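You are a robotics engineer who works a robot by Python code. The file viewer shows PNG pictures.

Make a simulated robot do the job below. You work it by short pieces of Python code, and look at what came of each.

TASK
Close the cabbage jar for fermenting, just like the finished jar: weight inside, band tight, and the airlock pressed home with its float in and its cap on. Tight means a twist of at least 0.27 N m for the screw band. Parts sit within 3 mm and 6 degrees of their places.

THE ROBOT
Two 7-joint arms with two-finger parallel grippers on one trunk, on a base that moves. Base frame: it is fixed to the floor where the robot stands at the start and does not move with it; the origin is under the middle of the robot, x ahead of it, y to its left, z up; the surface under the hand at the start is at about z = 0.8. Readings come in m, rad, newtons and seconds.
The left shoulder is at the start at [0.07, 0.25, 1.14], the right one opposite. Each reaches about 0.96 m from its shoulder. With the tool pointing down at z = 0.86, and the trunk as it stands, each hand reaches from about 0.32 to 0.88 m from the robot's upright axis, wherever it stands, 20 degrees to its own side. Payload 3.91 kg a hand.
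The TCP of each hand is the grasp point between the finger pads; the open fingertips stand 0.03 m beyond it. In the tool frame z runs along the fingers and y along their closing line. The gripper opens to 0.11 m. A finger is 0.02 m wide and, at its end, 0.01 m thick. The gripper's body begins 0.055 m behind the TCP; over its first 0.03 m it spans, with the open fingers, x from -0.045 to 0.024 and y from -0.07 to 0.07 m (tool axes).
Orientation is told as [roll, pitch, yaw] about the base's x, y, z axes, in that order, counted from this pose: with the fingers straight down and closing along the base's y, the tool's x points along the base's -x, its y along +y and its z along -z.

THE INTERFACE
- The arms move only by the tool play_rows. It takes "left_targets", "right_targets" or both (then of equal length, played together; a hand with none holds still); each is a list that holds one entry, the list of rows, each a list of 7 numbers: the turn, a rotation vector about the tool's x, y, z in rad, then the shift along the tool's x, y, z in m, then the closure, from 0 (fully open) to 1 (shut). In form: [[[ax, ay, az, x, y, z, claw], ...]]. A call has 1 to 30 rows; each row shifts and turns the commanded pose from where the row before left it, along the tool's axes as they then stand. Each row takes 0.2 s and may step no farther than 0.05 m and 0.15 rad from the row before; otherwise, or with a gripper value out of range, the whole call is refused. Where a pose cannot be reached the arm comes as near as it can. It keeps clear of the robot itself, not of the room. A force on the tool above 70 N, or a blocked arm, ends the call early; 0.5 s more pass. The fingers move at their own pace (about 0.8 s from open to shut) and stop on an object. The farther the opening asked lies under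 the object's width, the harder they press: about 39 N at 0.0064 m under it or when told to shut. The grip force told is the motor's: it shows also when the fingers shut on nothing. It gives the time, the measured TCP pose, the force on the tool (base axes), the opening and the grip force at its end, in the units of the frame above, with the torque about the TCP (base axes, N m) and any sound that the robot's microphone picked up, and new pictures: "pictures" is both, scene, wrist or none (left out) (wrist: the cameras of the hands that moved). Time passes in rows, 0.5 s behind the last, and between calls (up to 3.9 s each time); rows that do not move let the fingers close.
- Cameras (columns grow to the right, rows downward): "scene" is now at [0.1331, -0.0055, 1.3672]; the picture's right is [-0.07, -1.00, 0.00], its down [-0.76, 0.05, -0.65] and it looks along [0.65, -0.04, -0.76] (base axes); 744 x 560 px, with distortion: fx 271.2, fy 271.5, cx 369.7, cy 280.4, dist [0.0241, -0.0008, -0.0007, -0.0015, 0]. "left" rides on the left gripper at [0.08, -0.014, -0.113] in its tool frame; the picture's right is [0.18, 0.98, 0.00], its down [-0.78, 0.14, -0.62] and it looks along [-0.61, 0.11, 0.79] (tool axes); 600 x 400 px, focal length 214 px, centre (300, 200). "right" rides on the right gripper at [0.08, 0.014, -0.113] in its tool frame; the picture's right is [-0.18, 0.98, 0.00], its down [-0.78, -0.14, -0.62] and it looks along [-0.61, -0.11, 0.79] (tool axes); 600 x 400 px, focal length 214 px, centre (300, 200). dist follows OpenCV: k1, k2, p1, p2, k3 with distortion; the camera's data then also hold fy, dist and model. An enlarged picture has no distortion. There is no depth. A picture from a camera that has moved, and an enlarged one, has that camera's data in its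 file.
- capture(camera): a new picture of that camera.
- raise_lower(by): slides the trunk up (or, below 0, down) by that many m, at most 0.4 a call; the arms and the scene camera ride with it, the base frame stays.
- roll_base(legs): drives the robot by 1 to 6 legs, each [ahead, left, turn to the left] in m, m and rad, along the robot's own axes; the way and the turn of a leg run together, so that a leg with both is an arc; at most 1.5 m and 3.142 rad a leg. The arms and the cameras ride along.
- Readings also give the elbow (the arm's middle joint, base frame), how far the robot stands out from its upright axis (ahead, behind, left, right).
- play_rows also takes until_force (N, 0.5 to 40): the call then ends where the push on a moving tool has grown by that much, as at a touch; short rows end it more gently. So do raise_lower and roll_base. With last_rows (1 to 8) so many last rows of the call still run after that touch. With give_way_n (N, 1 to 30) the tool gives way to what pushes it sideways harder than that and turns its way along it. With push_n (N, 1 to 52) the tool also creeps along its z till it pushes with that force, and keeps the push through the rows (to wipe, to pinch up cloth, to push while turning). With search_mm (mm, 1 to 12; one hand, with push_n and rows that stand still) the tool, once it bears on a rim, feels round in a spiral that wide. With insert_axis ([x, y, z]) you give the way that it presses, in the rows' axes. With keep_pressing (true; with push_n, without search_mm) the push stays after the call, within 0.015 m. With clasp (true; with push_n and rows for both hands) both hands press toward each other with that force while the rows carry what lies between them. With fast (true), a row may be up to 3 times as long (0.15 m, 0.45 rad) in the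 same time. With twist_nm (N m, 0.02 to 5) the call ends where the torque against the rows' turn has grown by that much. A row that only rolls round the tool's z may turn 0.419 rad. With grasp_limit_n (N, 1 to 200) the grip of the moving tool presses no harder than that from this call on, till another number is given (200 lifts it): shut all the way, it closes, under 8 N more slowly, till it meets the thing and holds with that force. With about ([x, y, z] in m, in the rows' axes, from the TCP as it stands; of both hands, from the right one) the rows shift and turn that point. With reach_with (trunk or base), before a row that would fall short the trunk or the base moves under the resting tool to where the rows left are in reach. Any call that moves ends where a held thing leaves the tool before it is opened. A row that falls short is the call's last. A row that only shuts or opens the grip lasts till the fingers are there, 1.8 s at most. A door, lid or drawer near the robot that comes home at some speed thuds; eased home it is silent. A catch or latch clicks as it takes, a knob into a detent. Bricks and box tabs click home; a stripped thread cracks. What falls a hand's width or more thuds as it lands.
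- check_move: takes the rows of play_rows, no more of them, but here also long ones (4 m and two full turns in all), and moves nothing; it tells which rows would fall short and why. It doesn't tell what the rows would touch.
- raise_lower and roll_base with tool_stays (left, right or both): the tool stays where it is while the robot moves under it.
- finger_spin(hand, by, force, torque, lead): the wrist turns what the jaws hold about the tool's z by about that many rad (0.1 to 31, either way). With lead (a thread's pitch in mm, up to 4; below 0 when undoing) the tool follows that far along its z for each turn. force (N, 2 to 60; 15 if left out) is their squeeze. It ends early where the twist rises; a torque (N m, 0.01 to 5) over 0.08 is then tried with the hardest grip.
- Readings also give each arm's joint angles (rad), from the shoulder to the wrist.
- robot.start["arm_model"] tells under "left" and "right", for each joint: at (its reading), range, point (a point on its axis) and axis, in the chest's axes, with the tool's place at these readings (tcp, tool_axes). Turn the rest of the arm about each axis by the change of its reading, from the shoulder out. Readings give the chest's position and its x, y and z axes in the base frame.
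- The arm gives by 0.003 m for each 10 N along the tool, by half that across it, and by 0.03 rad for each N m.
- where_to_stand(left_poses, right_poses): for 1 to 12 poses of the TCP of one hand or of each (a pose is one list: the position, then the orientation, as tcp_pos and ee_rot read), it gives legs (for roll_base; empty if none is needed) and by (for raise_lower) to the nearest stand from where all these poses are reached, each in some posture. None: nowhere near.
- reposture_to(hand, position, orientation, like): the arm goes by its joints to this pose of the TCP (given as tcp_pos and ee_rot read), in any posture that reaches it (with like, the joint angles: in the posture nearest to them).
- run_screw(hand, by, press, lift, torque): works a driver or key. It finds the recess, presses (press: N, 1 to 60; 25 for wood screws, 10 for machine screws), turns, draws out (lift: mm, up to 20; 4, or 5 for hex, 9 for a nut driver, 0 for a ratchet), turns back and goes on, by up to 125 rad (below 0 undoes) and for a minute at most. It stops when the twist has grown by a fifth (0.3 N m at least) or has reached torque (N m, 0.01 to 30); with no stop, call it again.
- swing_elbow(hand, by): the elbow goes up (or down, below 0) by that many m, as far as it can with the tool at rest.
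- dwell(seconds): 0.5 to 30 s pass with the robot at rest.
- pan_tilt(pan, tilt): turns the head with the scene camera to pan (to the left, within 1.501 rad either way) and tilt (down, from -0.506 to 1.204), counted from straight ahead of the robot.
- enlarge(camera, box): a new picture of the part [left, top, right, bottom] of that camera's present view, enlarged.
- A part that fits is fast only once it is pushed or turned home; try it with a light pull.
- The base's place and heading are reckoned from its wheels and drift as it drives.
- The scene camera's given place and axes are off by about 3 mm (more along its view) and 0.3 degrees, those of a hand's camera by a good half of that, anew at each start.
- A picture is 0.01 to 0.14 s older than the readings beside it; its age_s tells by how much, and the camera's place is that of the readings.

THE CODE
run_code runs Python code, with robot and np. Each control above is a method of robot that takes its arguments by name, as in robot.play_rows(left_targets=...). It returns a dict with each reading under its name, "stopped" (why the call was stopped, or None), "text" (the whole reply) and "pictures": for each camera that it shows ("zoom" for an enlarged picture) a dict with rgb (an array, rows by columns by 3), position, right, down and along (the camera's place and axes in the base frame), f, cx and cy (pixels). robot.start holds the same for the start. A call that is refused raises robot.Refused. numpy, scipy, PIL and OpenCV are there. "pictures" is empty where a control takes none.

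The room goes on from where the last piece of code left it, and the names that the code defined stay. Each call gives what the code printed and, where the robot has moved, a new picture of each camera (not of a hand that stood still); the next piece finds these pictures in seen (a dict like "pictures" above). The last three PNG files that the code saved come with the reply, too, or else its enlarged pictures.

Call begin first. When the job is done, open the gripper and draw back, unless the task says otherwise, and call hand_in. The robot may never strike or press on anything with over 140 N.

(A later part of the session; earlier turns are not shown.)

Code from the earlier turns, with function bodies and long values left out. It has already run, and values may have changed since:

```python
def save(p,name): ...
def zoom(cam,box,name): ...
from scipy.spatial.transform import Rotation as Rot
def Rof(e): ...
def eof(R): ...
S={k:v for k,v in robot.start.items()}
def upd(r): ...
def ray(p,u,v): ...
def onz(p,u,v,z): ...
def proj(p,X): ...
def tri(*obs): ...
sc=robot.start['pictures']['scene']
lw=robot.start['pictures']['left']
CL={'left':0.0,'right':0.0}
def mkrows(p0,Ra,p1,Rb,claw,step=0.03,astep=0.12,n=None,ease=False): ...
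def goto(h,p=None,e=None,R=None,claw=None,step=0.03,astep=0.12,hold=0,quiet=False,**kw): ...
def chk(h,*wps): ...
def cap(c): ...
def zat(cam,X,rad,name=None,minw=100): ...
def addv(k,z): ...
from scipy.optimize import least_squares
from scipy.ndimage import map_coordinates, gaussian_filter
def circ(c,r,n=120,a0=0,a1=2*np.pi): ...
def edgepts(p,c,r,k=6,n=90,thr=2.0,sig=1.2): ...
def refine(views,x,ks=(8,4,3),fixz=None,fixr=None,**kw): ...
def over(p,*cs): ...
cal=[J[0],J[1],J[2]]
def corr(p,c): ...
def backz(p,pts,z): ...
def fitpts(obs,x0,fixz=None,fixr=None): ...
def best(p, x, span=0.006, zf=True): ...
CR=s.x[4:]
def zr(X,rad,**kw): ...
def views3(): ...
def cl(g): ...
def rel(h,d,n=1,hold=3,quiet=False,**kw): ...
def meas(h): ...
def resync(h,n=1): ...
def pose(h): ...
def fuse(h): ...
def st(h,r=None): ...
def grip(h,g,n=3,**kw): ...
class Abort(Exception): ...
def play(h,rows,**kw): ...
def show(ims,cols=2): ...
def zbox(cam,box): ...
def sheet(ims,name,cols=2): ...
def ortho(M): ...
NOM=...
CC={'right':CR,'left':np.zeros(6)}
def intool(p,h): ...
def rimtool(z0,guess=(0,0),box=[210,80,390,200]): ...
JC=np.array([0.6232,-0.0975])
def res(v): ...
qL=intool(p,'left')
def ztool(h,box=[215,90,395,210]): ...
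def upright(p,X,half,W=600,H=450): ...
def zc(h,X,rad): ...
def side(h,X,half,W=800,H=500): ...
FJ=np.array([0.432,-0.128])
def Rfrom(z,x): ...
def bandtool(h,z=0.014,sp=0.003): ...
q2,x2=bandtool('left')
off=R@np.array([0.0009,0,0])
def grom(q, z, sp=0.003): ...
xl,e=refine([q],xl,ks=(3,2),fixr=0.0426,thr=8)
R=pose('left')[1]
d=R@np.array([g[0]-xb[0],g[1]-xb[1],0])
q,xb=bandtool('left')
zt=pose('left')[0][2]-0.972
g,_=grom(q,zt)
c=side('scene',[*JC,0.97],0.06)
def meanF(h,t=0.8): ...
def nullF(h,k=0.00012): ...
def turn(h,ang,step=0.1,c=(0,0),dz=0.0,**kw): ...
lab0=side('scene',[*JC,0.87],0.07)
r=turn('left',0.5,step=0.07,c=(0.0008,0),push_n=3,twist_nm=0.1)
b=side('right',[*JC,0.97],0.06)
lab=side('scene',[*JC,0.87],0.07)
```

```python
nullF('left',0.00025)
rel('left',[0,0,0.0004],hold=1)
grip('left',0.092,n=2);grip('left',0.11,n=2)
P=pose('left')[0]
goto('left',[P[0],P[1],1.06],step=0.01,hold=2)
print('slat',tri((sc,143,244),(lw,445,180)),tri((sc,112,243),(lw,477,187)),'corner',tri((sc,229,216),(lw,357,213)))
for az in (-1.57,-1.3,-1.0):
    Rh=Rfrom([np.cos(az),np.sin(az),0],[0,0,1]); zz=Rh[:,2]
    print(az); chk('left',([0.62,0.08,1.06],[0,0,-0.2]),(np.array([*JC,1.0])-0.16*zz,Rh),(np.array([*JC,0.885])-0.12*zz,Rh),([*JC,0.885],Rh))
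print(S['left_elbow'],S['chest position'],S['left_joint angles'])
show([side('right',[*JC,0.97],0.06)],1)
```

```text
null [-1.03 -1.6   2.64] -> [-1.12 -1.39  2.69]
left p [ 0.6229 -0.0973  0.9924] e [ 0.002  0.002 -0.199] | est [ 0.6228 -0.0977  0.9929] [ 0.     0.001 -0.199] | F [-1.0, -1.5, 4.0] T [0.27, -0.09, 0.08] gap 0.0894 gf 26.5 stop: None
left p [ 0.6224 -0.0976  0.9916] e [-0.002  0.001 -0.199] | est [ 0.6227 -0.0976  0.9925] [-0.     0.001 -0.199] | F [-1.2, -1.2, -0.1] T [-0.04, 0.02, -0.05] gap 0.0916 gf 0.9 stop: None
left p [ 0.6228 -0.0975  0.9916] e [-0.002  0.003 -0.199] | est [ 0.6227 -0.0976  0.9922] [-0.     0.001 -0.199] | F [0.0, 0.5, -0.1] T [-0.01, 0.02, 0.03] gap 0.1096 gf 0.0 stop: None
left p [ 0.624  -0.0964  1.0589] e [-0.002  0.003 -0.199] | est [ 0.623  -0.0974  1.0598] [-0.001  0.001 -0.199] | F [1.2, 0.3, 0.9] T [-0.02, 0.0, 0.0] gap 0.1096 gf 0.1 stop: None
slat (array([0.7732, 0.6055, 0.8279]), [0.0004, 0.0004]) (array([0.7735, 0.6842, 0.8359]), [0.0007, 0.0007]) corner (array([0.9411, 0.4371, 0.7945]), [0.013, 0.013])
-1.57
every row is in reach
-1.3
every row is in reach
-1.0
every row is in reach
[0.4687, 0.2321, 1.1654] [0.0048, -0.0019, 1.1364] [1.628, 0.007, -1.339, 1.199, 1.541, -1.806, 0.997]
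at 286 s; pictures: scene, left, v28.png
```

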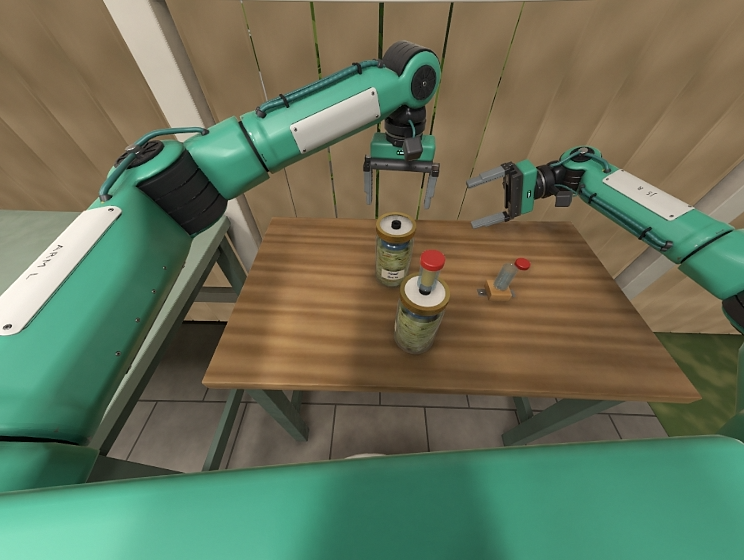

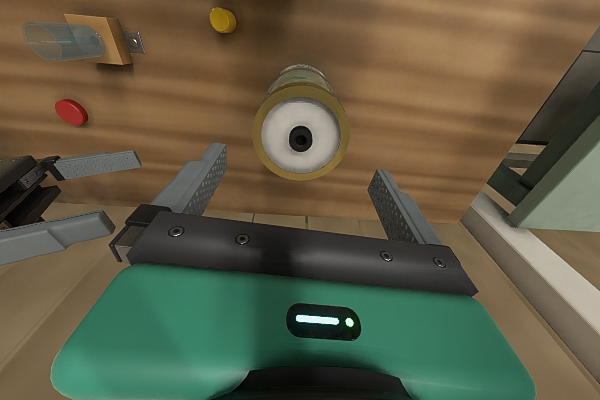

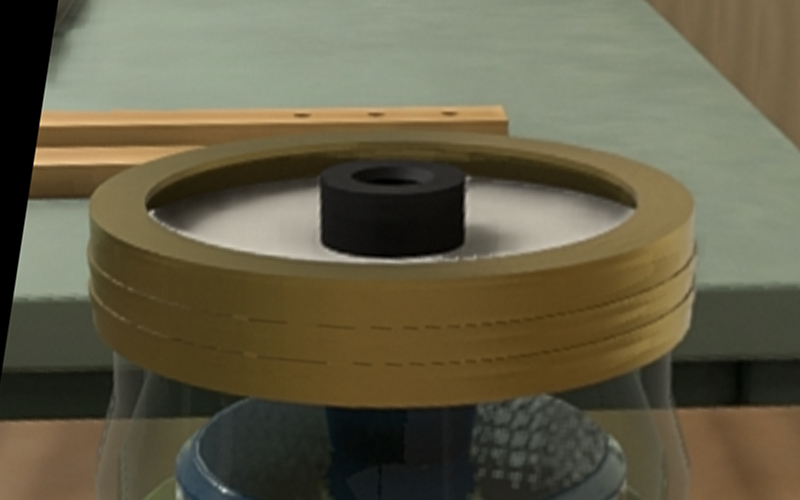

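```python
def bandworld(h,z=0.9785,show_=False):
    p=zc(h,[*JC,z],0.055); x=best(p,np.array([*JC,z,0.037]),0.004); x,e=refine([p],x,ks=(4,3),fixr=0.037); print('band world',h,x,round(e,2)); return p,x
p,x=bandworld('left')
az=-1.35;Rh=Rfrom([np.cos(az),np.sin(az),0],[0,0,1]);zz=Rh[:,2]
goto('left',[0.60,0.08,1.06],[0,0,-0.5],quiet=True)
goto('left',np.array([*JC,1.02])-0.17*zz,R=Rh,hold=2,quiet=True);print(S['left_elbow'],S['left_joint angles'])
goto('left',np.array([*JC,0.93])-0.14*zz,R=Rh,hold=2,step=0.015,quiet=True);print(S['left_elbow'],S['left_joint angles'],S['left_tcp_pos'])
```

```text
band world left [ 0.6221 -0.0979  0.9783  0.037 ] 0.1
[0.3026, 0.5357, 0.9771] [0.93, 0.831, -1.045, 1.883, 2.461, -0.463, 1.888]
[0.2939, 0.4954, 0.9154] [0.761, 0.702, -1.012, 1.761, 2.428, -0.494, 1.714] [0.5931, 0.0391, 0.9299]
at 295 s; pictures: scene, left, 424_zoom.png
```

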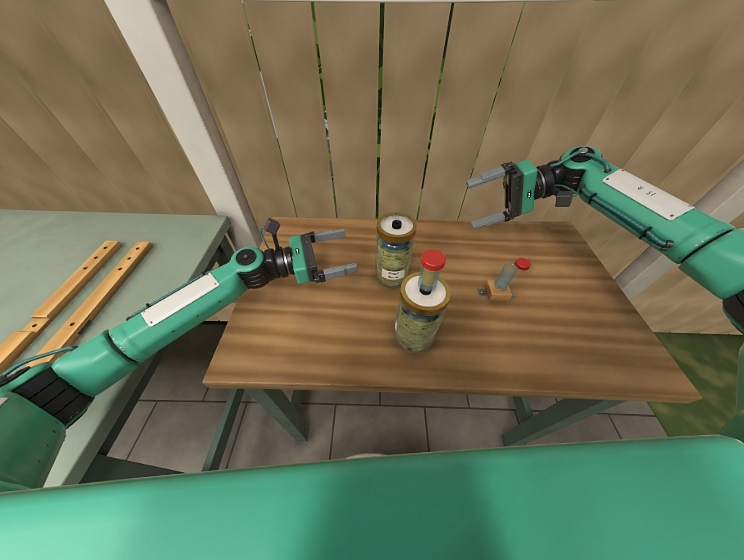

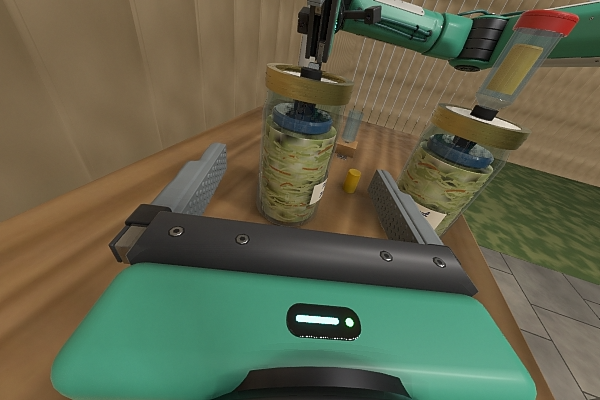

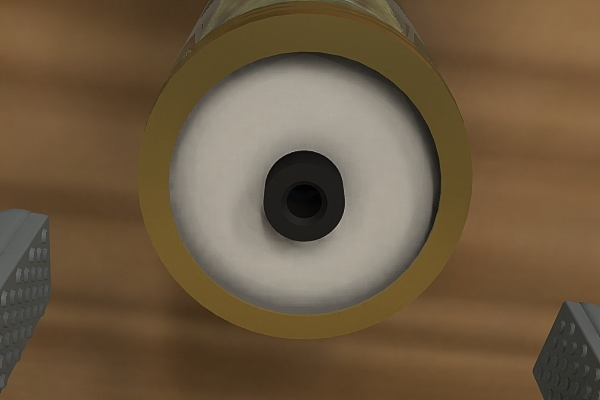

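```python
r=upd(robot.swing_elbow(hand='left',by=0.15));print(r['stopped'],S['left_elbow'],S['left_joint angles']);st('left')
f1=side('left',[*FJ,1.0],0.075,W=800,H=800)
j1=side('left',[*JC,0.95],0.075,W=800,H=800)
show([f1,j1])
```

```text
None [0.3165, 0.5117, 0.9606] [0.942, 0.764, -1.267, 1.763, 2.829, -0.414, 1.403]
left p [0.5932 0.0391 0.9298] e [-2.32   1.57  -0.531] | est [0.5927 0.0391 0.93  ] [-2.355  1.57  -0.565] | F [-0.2, -0.8, 0.1] T [0.0, -0.01, -0.02] gap 0.1096 gf 0.1 stop: None
at 296 s; pictures: scene, v29.png
```

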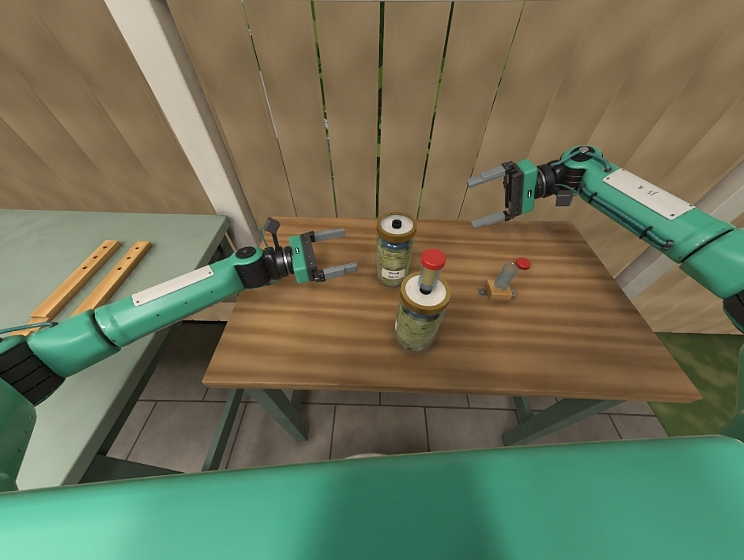

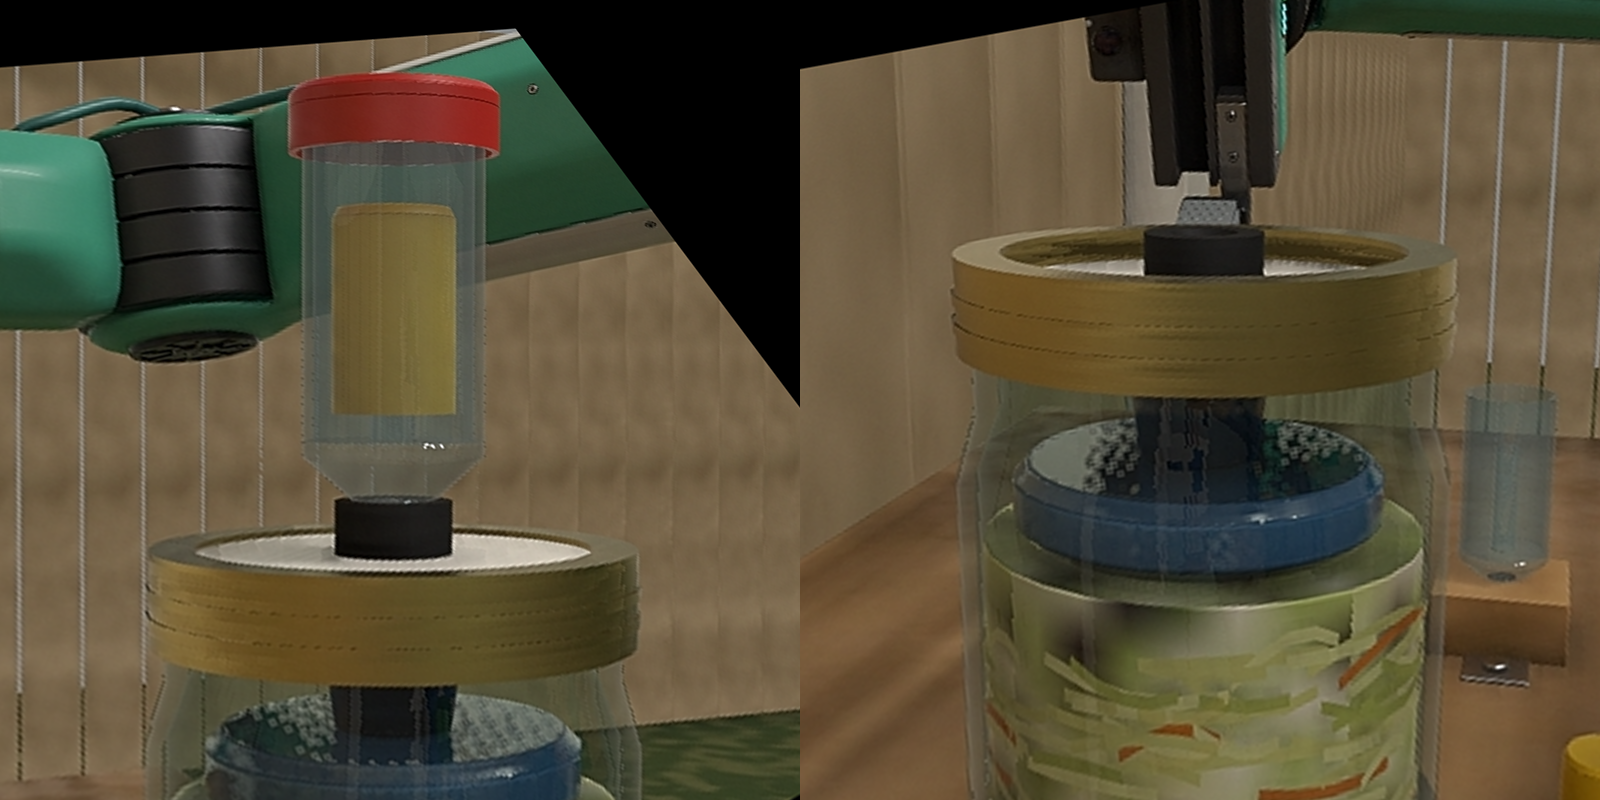

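```python
JC=np.array([0.6222,-0.0978])
goto('left',np.array([*JC,0.90])-0.09*zz,R=Rh,hold=2,step=0.012,quiet=True);print(S['left_elbow'],S['left_joint angles'],S['left_tcp_pos'])
assert S['left_elbow'][2]>0.895
r=goto('left',np.array([*JC,0.895])-0.010*zz,R=Rh,step=0.005,until_force=3,hold=3);print(S['left_elbow'],S['left_joint angles'])
q=ztool('left',[150,20,450,220])
show([q,zat('scene',[*JC,0.89],0.08)])
```

```text
[0.3311, 0.4677, 0.927] [0.869, 0.623, -1.216, 1.676, 2.672, -0.396, 1.468] [0.6012, -0.0108, 0.8971]
left p [ 0.6185 -0.0871  0.8956] e [-2.14  1.57 -0.35] | est [ 0.6197 -0.0879  0.8951] [-2.141  1.571 -0.349] | F [-0.1, 0.1, 0.4] T [0.02, 0.01, 0.02] gap 0.1096 gf 0.0 stop: None
[0.3548, 0.3962, 0.8991] [0.853, 0.422, -1.169, 1.55, 2.421, -0.374, 1.648]
at 302 s; pictures: scene, left, v30.png
```

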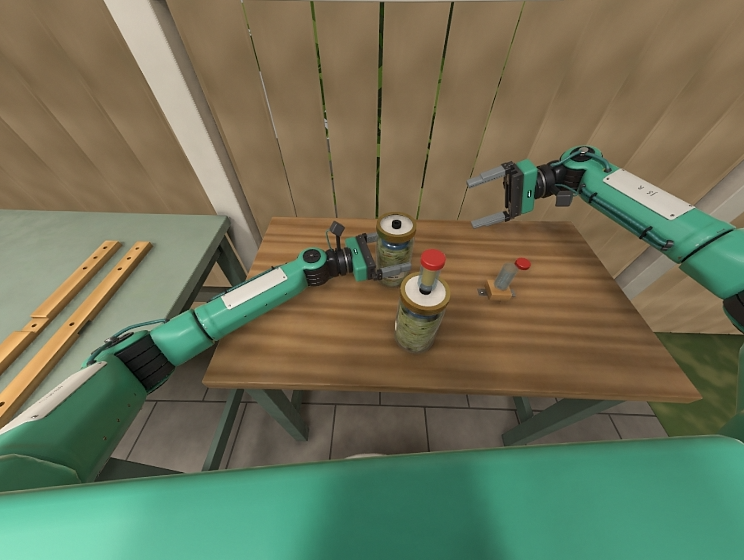

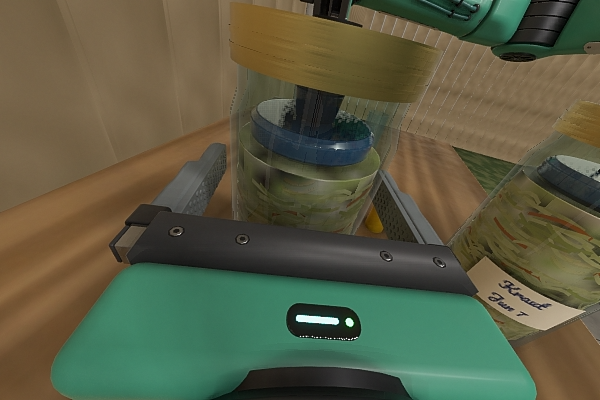

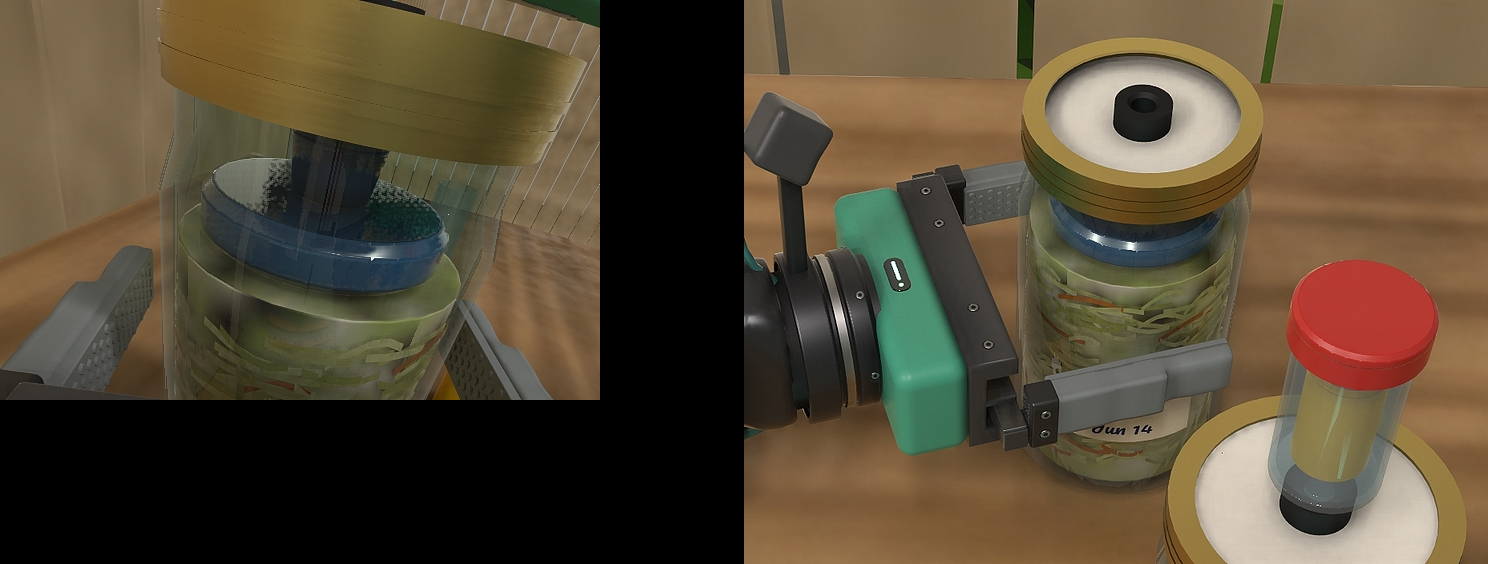

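```python
r=upd(robot.swing_elbow(hand='left',by=0.06));print(r['stopped'],S['left_elbow'],S['left_joint angles'])
for u,v in [(161,250),(167,380),(478,280),(432,375)]:
    o,d=ray(q,u,v); d2=d[1:]/np.linalg.norm(d[1:]); 
    # signed distance of (y=0,z=0.01) from the tangent line in the y-z plane
    w=np.array([0,0.010])-o[1:]; print(u,v,d2[0]*w[1]-d2[1]*w[0])
```

```text
None [0.3761, 0.4082, 0.9292] [0.967, 0.456, -1.339, 1.548, 2.82, -0.314, 1.342]
161 250 -0.045453097626694215
167 380 -0.04437732573741286
478 280 0.04564332475483977
432 375 0.04559062785753441
at 303 s; pictures: scene, left
```

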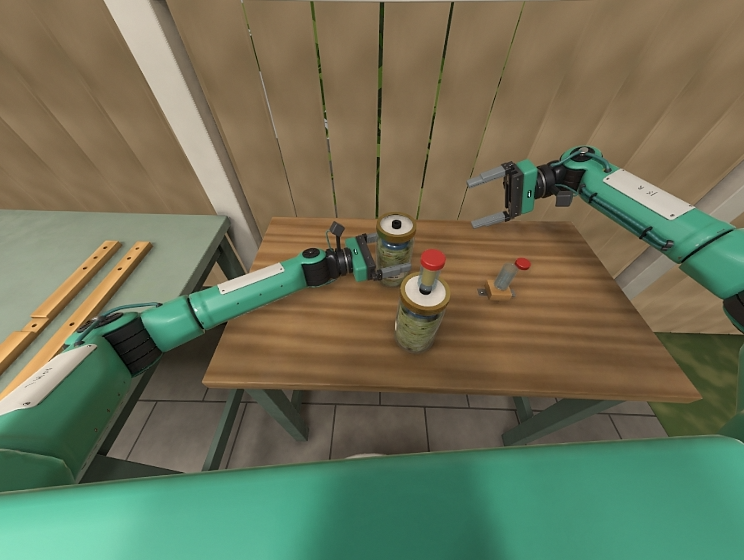

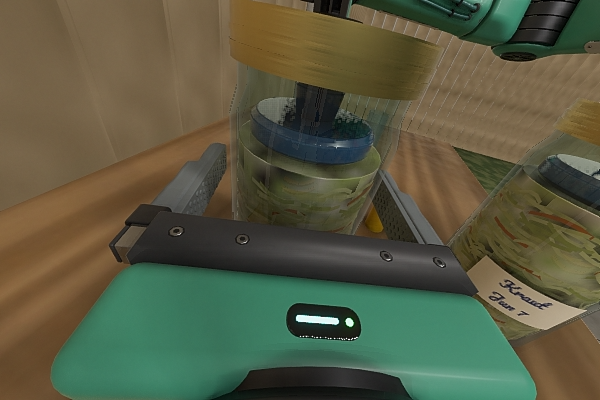

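```python
grip('left',0.096,n=2)
grip('left',0.0,n=6,grasp_limit_n=12)
print(meanF('left'))
grip('left',0.0,n=4,grasp_limit_n=200)
nullF('left')
goto('right',[0.64,-0.26,1.08],[0.5,0,0],quiet=True)
r=goto('right',[*JC,1.07],[0,0,0.7],hold=3)
print([l for l in r['text'].split('\n') if 'allow' in l])
q,x=bandtool('right',z=pose('right')[0][2]-0.9765,sp=0.004)
show([over(q,x),zat('scene',[*JC,0.95],0.10)])
```

```text
left p [ 0.6204 -0.0881  0.8952] e [0.497 1.568 2.287] | est [ 0.6198 -0.0879  0.8951] [0.347 1.57  2.139] | F [-0.2, -0.3, -0.1] T [-0.03, 0.0, 0.02] gap 0.0955 gf 0.0 stop: None
left p [ 0.6196 -0.0886  0.8951] e [0.505 1.568 2.296] | est [ 0.6198 -0.0879  0.8951] [0.347 1.57  2.139] | F [0.2, -3.0, -0.4] T [0.02, -0.03, -0.02] gap 0.0917 gf 11.5 stop: None
[ 0.12 -2.87  0.39]
left p [ 0.6196 -0.0886  0.8951] e [0.51  1.569 2.295] | est [ 0.6198 -0.0879  0.8951] [0.347 1.57  2.139] | F [-0.8, -2.7, 0.3] T [-0.01, -0.02, -0.01] gap 0.0912 gf 37.9 stop: None
null [-0.1  -3.01  0.25] -> [ 0.06 -2.96  0.34]
right p [ 0.621  -0.0963  1.071 ] e [-0.001  0.     0.693] | est [ 0.622  -0.0975  1.0702] [-0.     0.     0.699] | F [-0.7, 0.3, -0.1] T [-0.01, -0.01, 0.02] gap 0.1096 gf 0.1 stop: None
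["right joints allow a turn about the tool's z of: [6.109, -0.175]"]
band in tool [-0.0012 -0.0002  0.0976  0.037 ] 0.11
at 314 s; pictures: scene, right, left, v31.png
```

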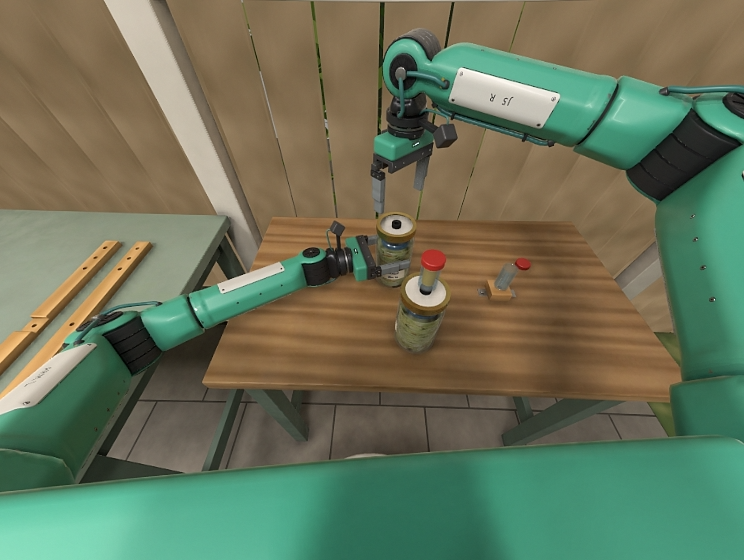

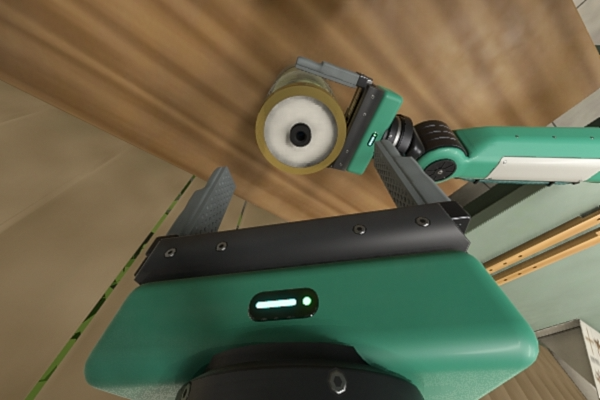

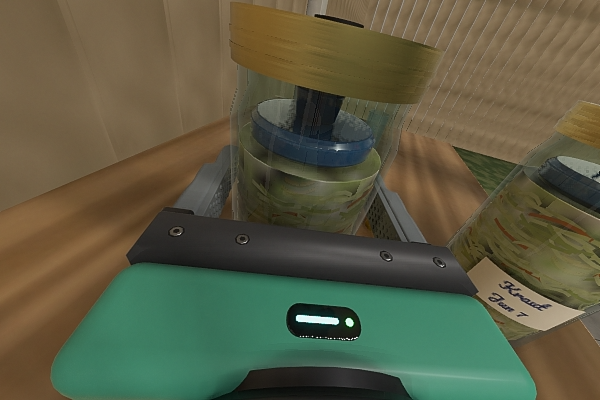

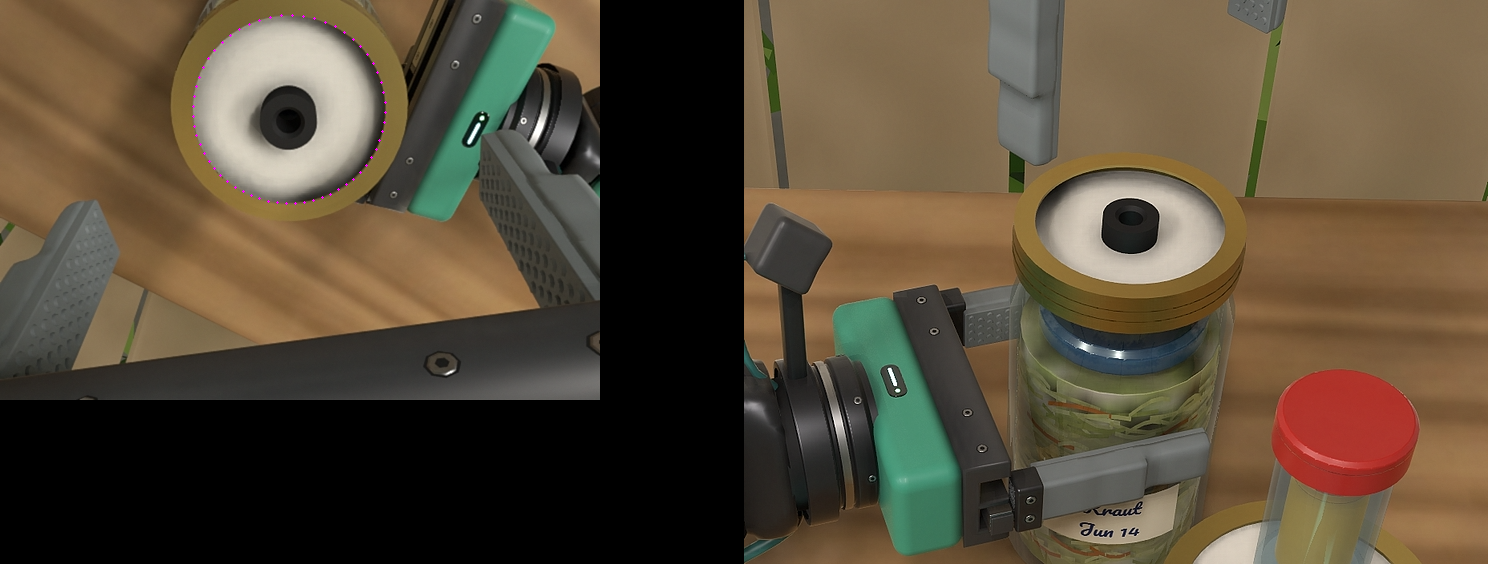

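```python
goto('right',[*JC,1.025],[0,0,0.7],step=0.01,hold=3)
q,x=bandtool('right',z=pose('right')[0][2]-0.9745,sp=0.004)
d=pose('right')[1]@np.array([x[0],x[1]+0.0002,0]);P=pose('right')[0]+d
r=goto('right',[P[0],P[1],0.9925],[0,0,0.7],step=0.004,until_force=3,hold=3)
q,x=bandtool('right',z=0.017,sp=0.004)
show([over(q,x),zat('scene',[*JC,0.97],0.10)])
```

```text
right p [ 0.6238 -0.097   1.0259] e [-0.001  0.     0.691] | est [ 0.6225 -0.0976  1.0252] [-0.     0.     0.699] | F [-0.3, 0.3, -0.5] T [-0.04, -0.01, -0.03] gap 0.1096 gf 0.1 stop: None
band in tool [-0.0004  0.0016  0.0518  0.037 ] 0.14
right p [ 0.6222 -0.0965  0.9934] e [0.002 0.004 0.702] | est [ 0.6218 -0.0961  0.9927] [0.    0.001 0.7  ] | F [-0.3, -0.3, -0.4] T [-0.02, -0.01, -0.05] gap 0.1096 gf 0.1 stop: None
band in tool [-0.0013 -0.0005  0.0193  0.037 ] 0.14
at 319 s; pictures: scene, right, left, v32.png
```

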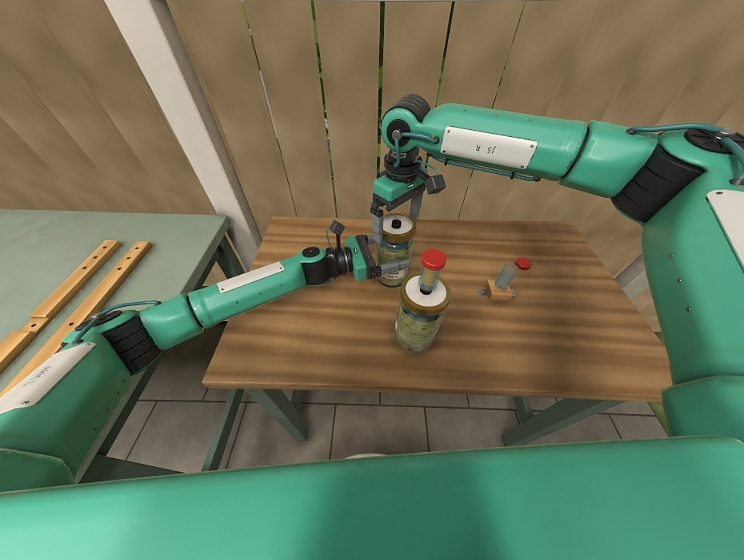

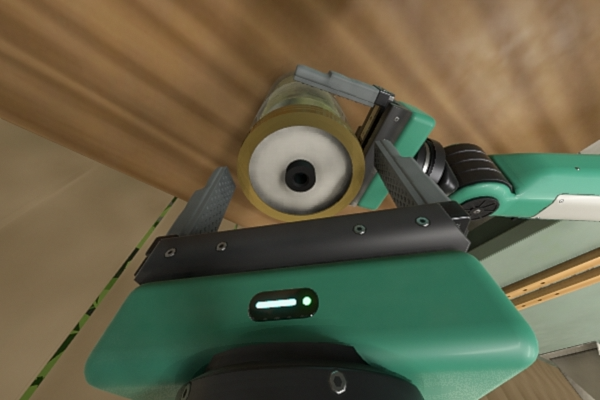

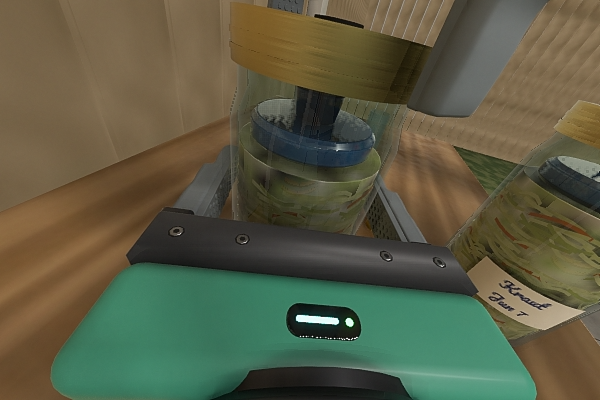

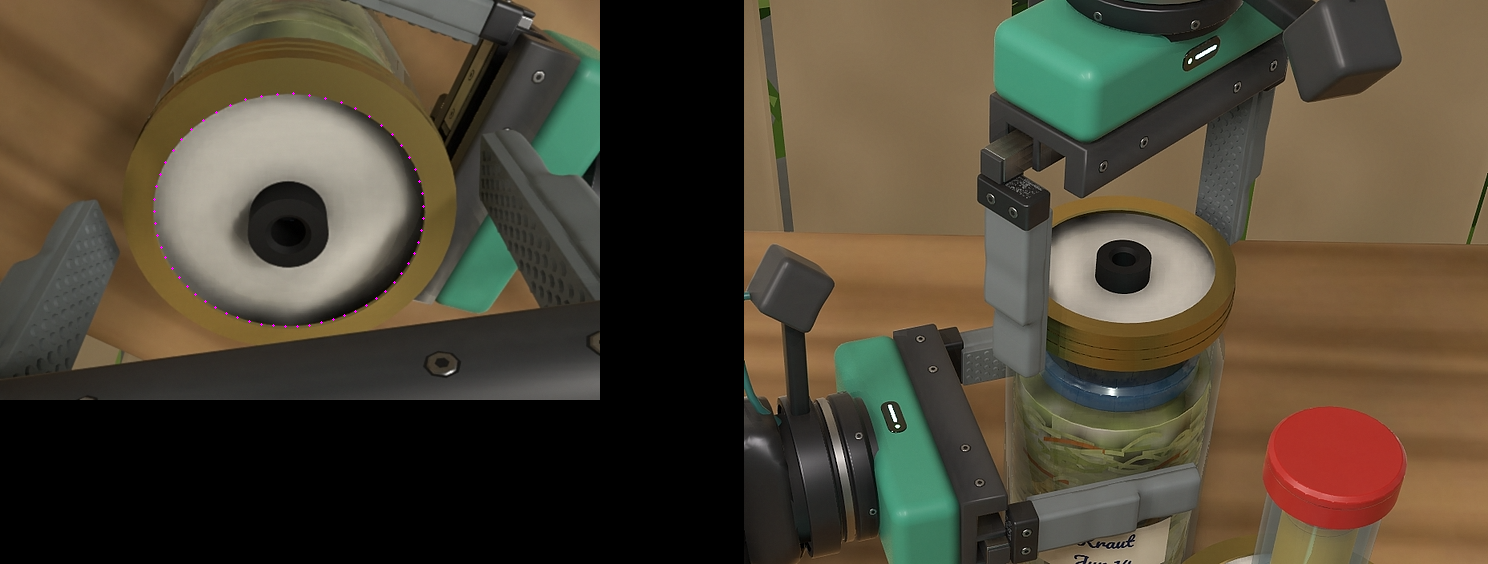

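```python
print('left tips',backz(q2,[(92,141),(488,209)],0.030) if False else '')
def rawtool(h,box): 
    p=robot.enlarge(camera=h,box=box)['pictures']['zoom'];q=dict(p);q['position']=NOM[h][0];q['right'],q['down'],q['along']=NOM[h][1].T;return q
t1=rawtool('right',[180,140,280,207]);t2=rawtool('right',[335,120,435,187])
print(backz(qL,[(212,209),(381,239)],0.030), 'gap 0.0357')
show([t1,t2])
```

```text
left tips 
[[ 0.0095 -0.0181  0.03  ]
 [ 0.009   0.0198  0.03  ]] gap 0.0357
at 319 s; pictures: v33.png
```

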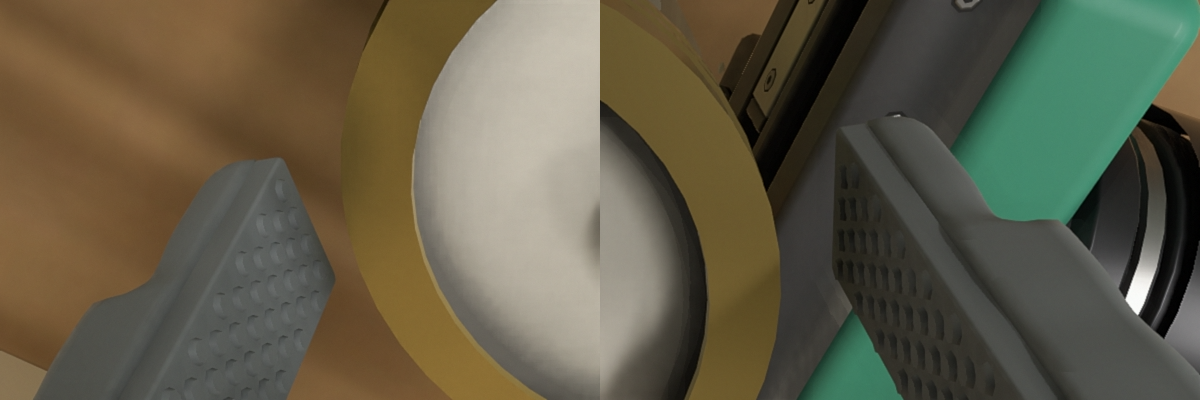

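```python
obsR=[]
for p in cal:
    x=best(p,np.array([0.620,-0.097,0.93,0.0402])); x,e=refine([p],x,ks=(5,3),fixz=0.93); obsR.append((p,edgepts(p,x[:3],x[3],2)))
def res(v):
    o=[]
    for p,pts in obsR:
        P=backz(corr(p,v[4:10]),pts,v[2]); o.append((np.hypot(P[:,0]-v[0],P[:,1]-v[1])-v[3])*1000/np.sqrt(len(pts))*1.4/0.8)
    yy=0.0548+0.0011;w=v[10]
    o.append((backz(corr(t1,v[4:10]),[(281,157),(336,279)],0.030)[:,:2]-[[w,-yy],[-w,-yy]]).ravel()/0.0003)
    o.append((backz(corr(t2,v[4:10]),[(237,127),(232,275)],0.030)[:,:2]-[[w,yy],[-w,yy]]).ravel()/0.0003)
    o.append([(v[2]-0.9255)/0.001])
    o.append(v[4:7]/0.002);o.append(v[7:10]/0.003)
    return np.concatenate(o)
s=least_squares(res,[0.62,-0.097,0.93,0.04,0,0,0,0,0,0,0.01],x_scale=1e-3);print(s.x, np.sqrt(np.diag(np.linalg.inv(s.jac.T@s.jac))));print(s.fun[-15:])
CR_old=CR.copy();CR=s.x[4:10].copy();CC['right']=CR
q,x=bandtool('right',z=0.016,sp=0.004)
```

```text
[ 0.6226 -0.0976  0.9248  0.0414  0.0008  0.0015 -0.0029 -0.0047 -0.0028
 -0.0007  0.01  ] [0.0003 0.0002 0.0008 0.0002 0.0004 0.0004 0.0004 0.002  0.0021 0.0017
 0.0002]
[-0.8273 -0.0892  0.5605  0.1829  0.535  -0.5454 -0.8528 -0.495  -0.7497
  0.4106  0.7378 -1.44   -1.5632 -0.9453 -0.2329]
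band in tool [-0.001   0.0001  0.0158  0.037 ] 0.13
at 319 s; pictures: 465_zoom.png
```

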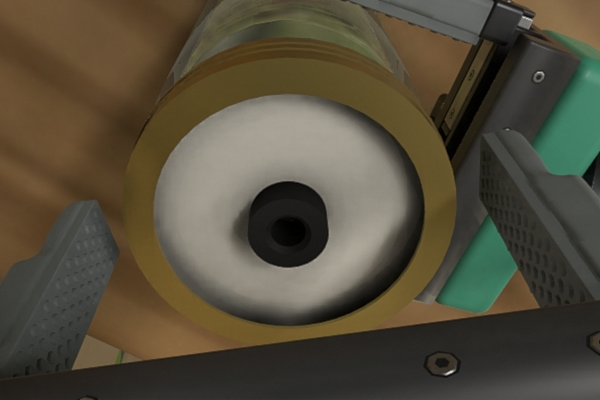

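```python
rel('right',pose('right')[1]@np.array([-0.001,0,0]),hold=2,quiet=True)
grip('right',0.096,n=2)
grip('right',0.0,n=6,grasp_limit_n=14)
nullF('right',0.0002)
LOG=[]
tot=0
def state():
    Fs=[];r=upd(robot.dwell(seconds=0.6))
    q=ztool('right',[190,90,420,243]); x=best(q,np.array([0,0,0.0158,0.037]),0.002); x,e=refine([q],x,ks=(4,3),fixr=0.037)
    print('  yaw',S['right_ee_rot'][2],'z',S['right_tcp_pos'][2],'F',r['right_mean force'],'T',S['right_wrist_torque'],'| left F',r.get('left_mean force'),'T',S['left_wrist_torque'],'band',x[:3])
    return q
state()
for i in range(2):
    r=turn('right',0.6,step=0.05,push_n=4,twist_nm=0.12); state()
    if r['stopped']: break
    nullF('right',0.0002)
show([zbox('left',[215,0,455,160]),side('scene',[*JC,0.97],0.07)])
```

```text
right p [ 0.6233 -0.0971  0.9936] e [0.004 0.004 0.702] | est [ 0.6226 -0.0958  0.9929] [0.001 0.001 0.701] | F [-0.3, -0.7, -0.1] T [-0.03, 0.03, 0.02] gap 0.0953 gf 0.1 stop: None
right p [ 0.6217 -0.0952  0.9926] e [0.    0.002 0.704] | est [ 0.6224 -0.0957  0.9928] [0.    0.001 0.701] | F [-1.5, 1.2, 0.9] T [-0.04, -0.03, -0.01] gap 0.0895 gf 11.7 stop: None
null [-1.68  0.65  0.23] -> [-1.66  0.64  0.53]
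  yaw 0.702 z 0.9926 F [-1.92, 0.63, 0.36] T [-0.02, -0.05, 0.0] | left F [4.01, -1.21, 1.22] T [0.35, 0.21, -0.16] band [-0.0008 -0.0002  0.0157]
right p [ 0.6219 -0.0955  0.9921] e [0.    0.003 0.102] | est [ 0.6221 -0.0955  0.9921] [-0.     0.001  0.101] | F [-1.6, -0.2, 3.1] T [0.0, 0.01, 0.09] gap 0.0895 gf 11.7 stop: None
  yaw 0.102 z 0.9921 F [-1.11, 0.92, 2.43] T [0.02, -0.02, 0.03] | left F [3.92, -1.12, 1.06] T [-0.46, -0.33, 0.25] band [-0.0008 -0.0002  0.0156]
null [-1.19  0.4   2.4 ] -> [-1.18 -0.01  5.2 ]
right p [ 0.6218 -0.095   0.9916] e [ 0.     0.004 -0.495] | est [ 0.6219 -0.0955  0.9916] [-0.001  0.001 -0.499] | F [-0.4, 3.4, 3.6] T [-0.03, -0.05, 0.06] gap 0.0895 gf 11.4 stop: None
  yaw -0.495 z 0.9916 F [-0.4, 2.4, 4.93] T [-0.04, 0.0, 0.08] | left F [3.18, -1.44, 0.67] T [-0.42, -0.44, 0.34] band [-0.0007 -0.0001  0.0156]
null [-0.13  2.64  4.93] -> [-0.34  2.56  4.65]
at 337 s; pictures: scene, right, left, v34.png
```

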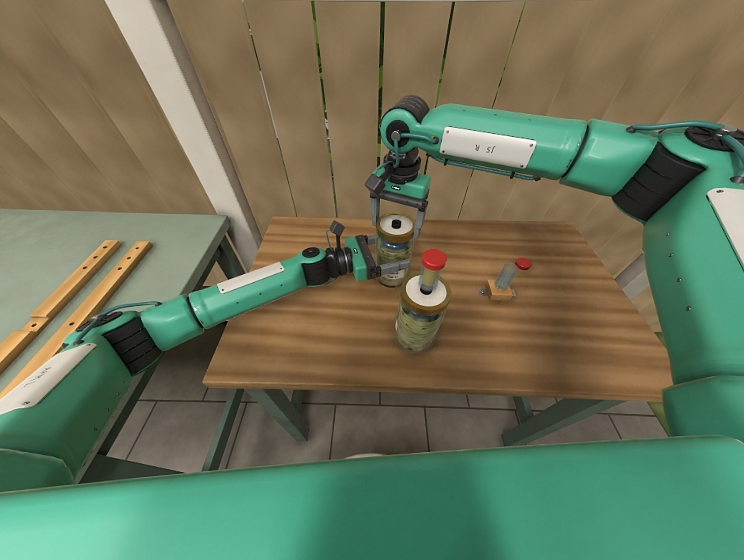

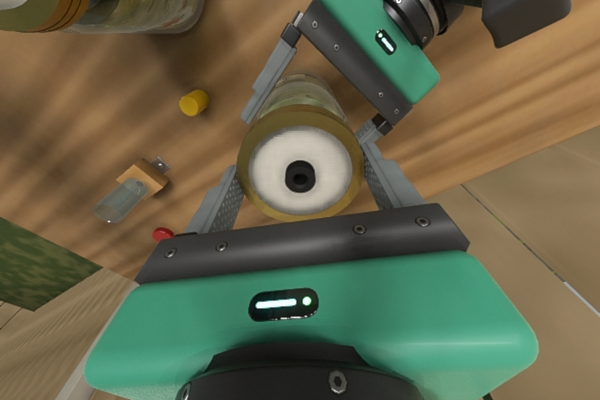

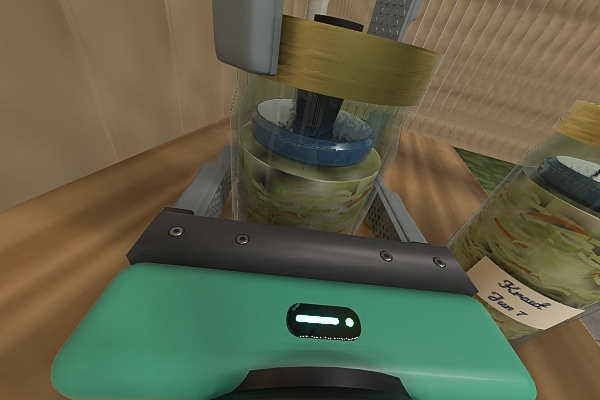

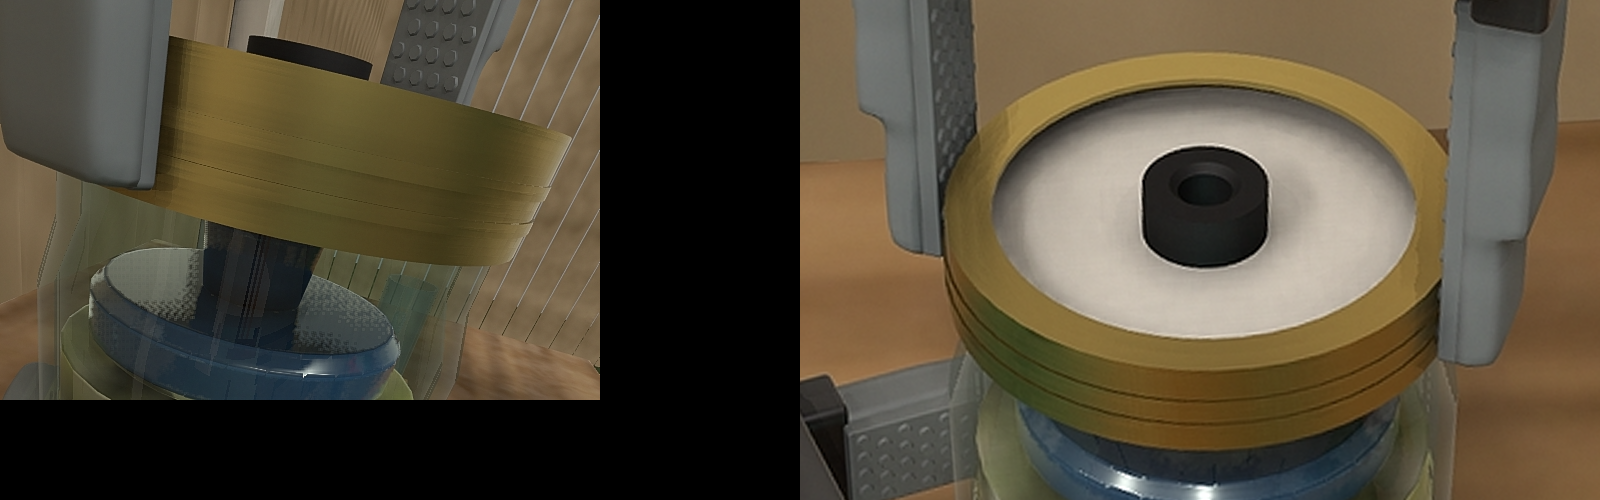

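```python
for i in range(5):
    r=turn('right',0.6,step=0.03,push_n=3,twist_nm=0.12); state()
    if r['stopped']: break
    nullF('right',0.0002)
show([zbox('left',[215,0,455,160]),side('scene',[*JC,0.97],0.07)])
```

```text
right p [ 0.6221 -0.0955  0.9921] e [ 0.     0.003 -1.098] | est [ 0.6218 -0.0949  0.9921] [-0.001  0.    -1.099] | F [0.0, 3.2, 3.0] T [0.03, -0.05, 0.08] gap 0.0895 gf 11.5 stop: None
  yaw -1.1 z 0.9921 F [1.08, 2.46, 2.66] T [0.02, -0.02, 0.07] | left F [2.36, -0.98, 0.84] T [0.03, -0.12, 0.03] band [-0.0006  0.0001  0.015 ]
null [2.54 2.59 2.72] -> [-0.16  0.77  2.63]
right p [ 0.6225 -0.0954  0.9916] e [-0.003  0.005 -1.695] | est [ 0.6224 -0.0944  0.9916] [-0.001 -0.001 -1.699] | F [0.5, 0.4, 5.8] T [-0.03, 0.07, 0.06] gap 0.0894 gf 11.6 stop: None
  yaw -1.696 z 0.9916 F [0.74, 0.51, 4.4] T [-0.05, 0.02, -0.01] | left F [1.47, 0.0, 3.01] T [0.23, 0.15, -0.26] band [-0.0007 -0.0001  0.0157]
right p [ 0.6233 -0.0947  0.9914] e [-0.002  0.006 -2.299] | est [ 0.6224 -0.0944  0.9914] [-0.001 -0.001 -2.299] | F [3.1, 1.6, 3.1] T [0.03, -0.01, 0.0] gap 0.0895 gf 12.1 stop: None
  yaw -2.299 z 0.9914 F [3.53, 0.92, 3.53] T [0.02, -0.03, -0.03] | left F [-0.14, -0.42, 3.77] T [0.37, 0.3, 0.16] band [-0.0005 -0.0002  0.0154]
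null [3.27 0.77 3.75] -> [0.98 0.5  3.16]
right p [ 0.6236 -0.0951  0.9909] e [-0.002  0.003 -2.9  ] | est [ 0.623  -0.0943  0.9909] [ 0.    -0.001 -2.899] | F [-0.1, -2.5, 2.8] T [-0.02, -0.02, 0.08] gap 0.0895 gf 11.1 stop: None
  yaw -2.9 z 0.9909 F [-0.04, -2.89, 2.29] T [0.04, -0.01, 0.04] | left F [0.01, 1.01, 3.94] T [-0.54, -0.28, 0.04] band [-0.0004 -0.      0.0144]
null [ 0.53 -2.76  2.66] -> [ 1.12 -0.74  4.27]
right p [ 0.623  -0.0957  0.9885] e [-0.001  0.004  2.787] | est [ 0.6231 -0.0951  0.9885] [ 0.001 -0.     2.785] | F [0.3, -1.8, 2.2] T [0.0, -0.03, 0.08] gap 0.0894 gf 11.4 stop: None
  yaw 2.787 z 0.9885 F [0.54, -1.09, 2.66] T [-0.03, -0.03, 0.05] | left F [0.45, 0.88, 3.94] T [-0.46, -0.35, -0.33] band [-0.0003 -0.0001  0.0143]
null [ 0.41 -0.7   2.42] -> [ 0.51 -1.21  2.17]
at 372 s; pictures: scene, right, left, v35.png
```

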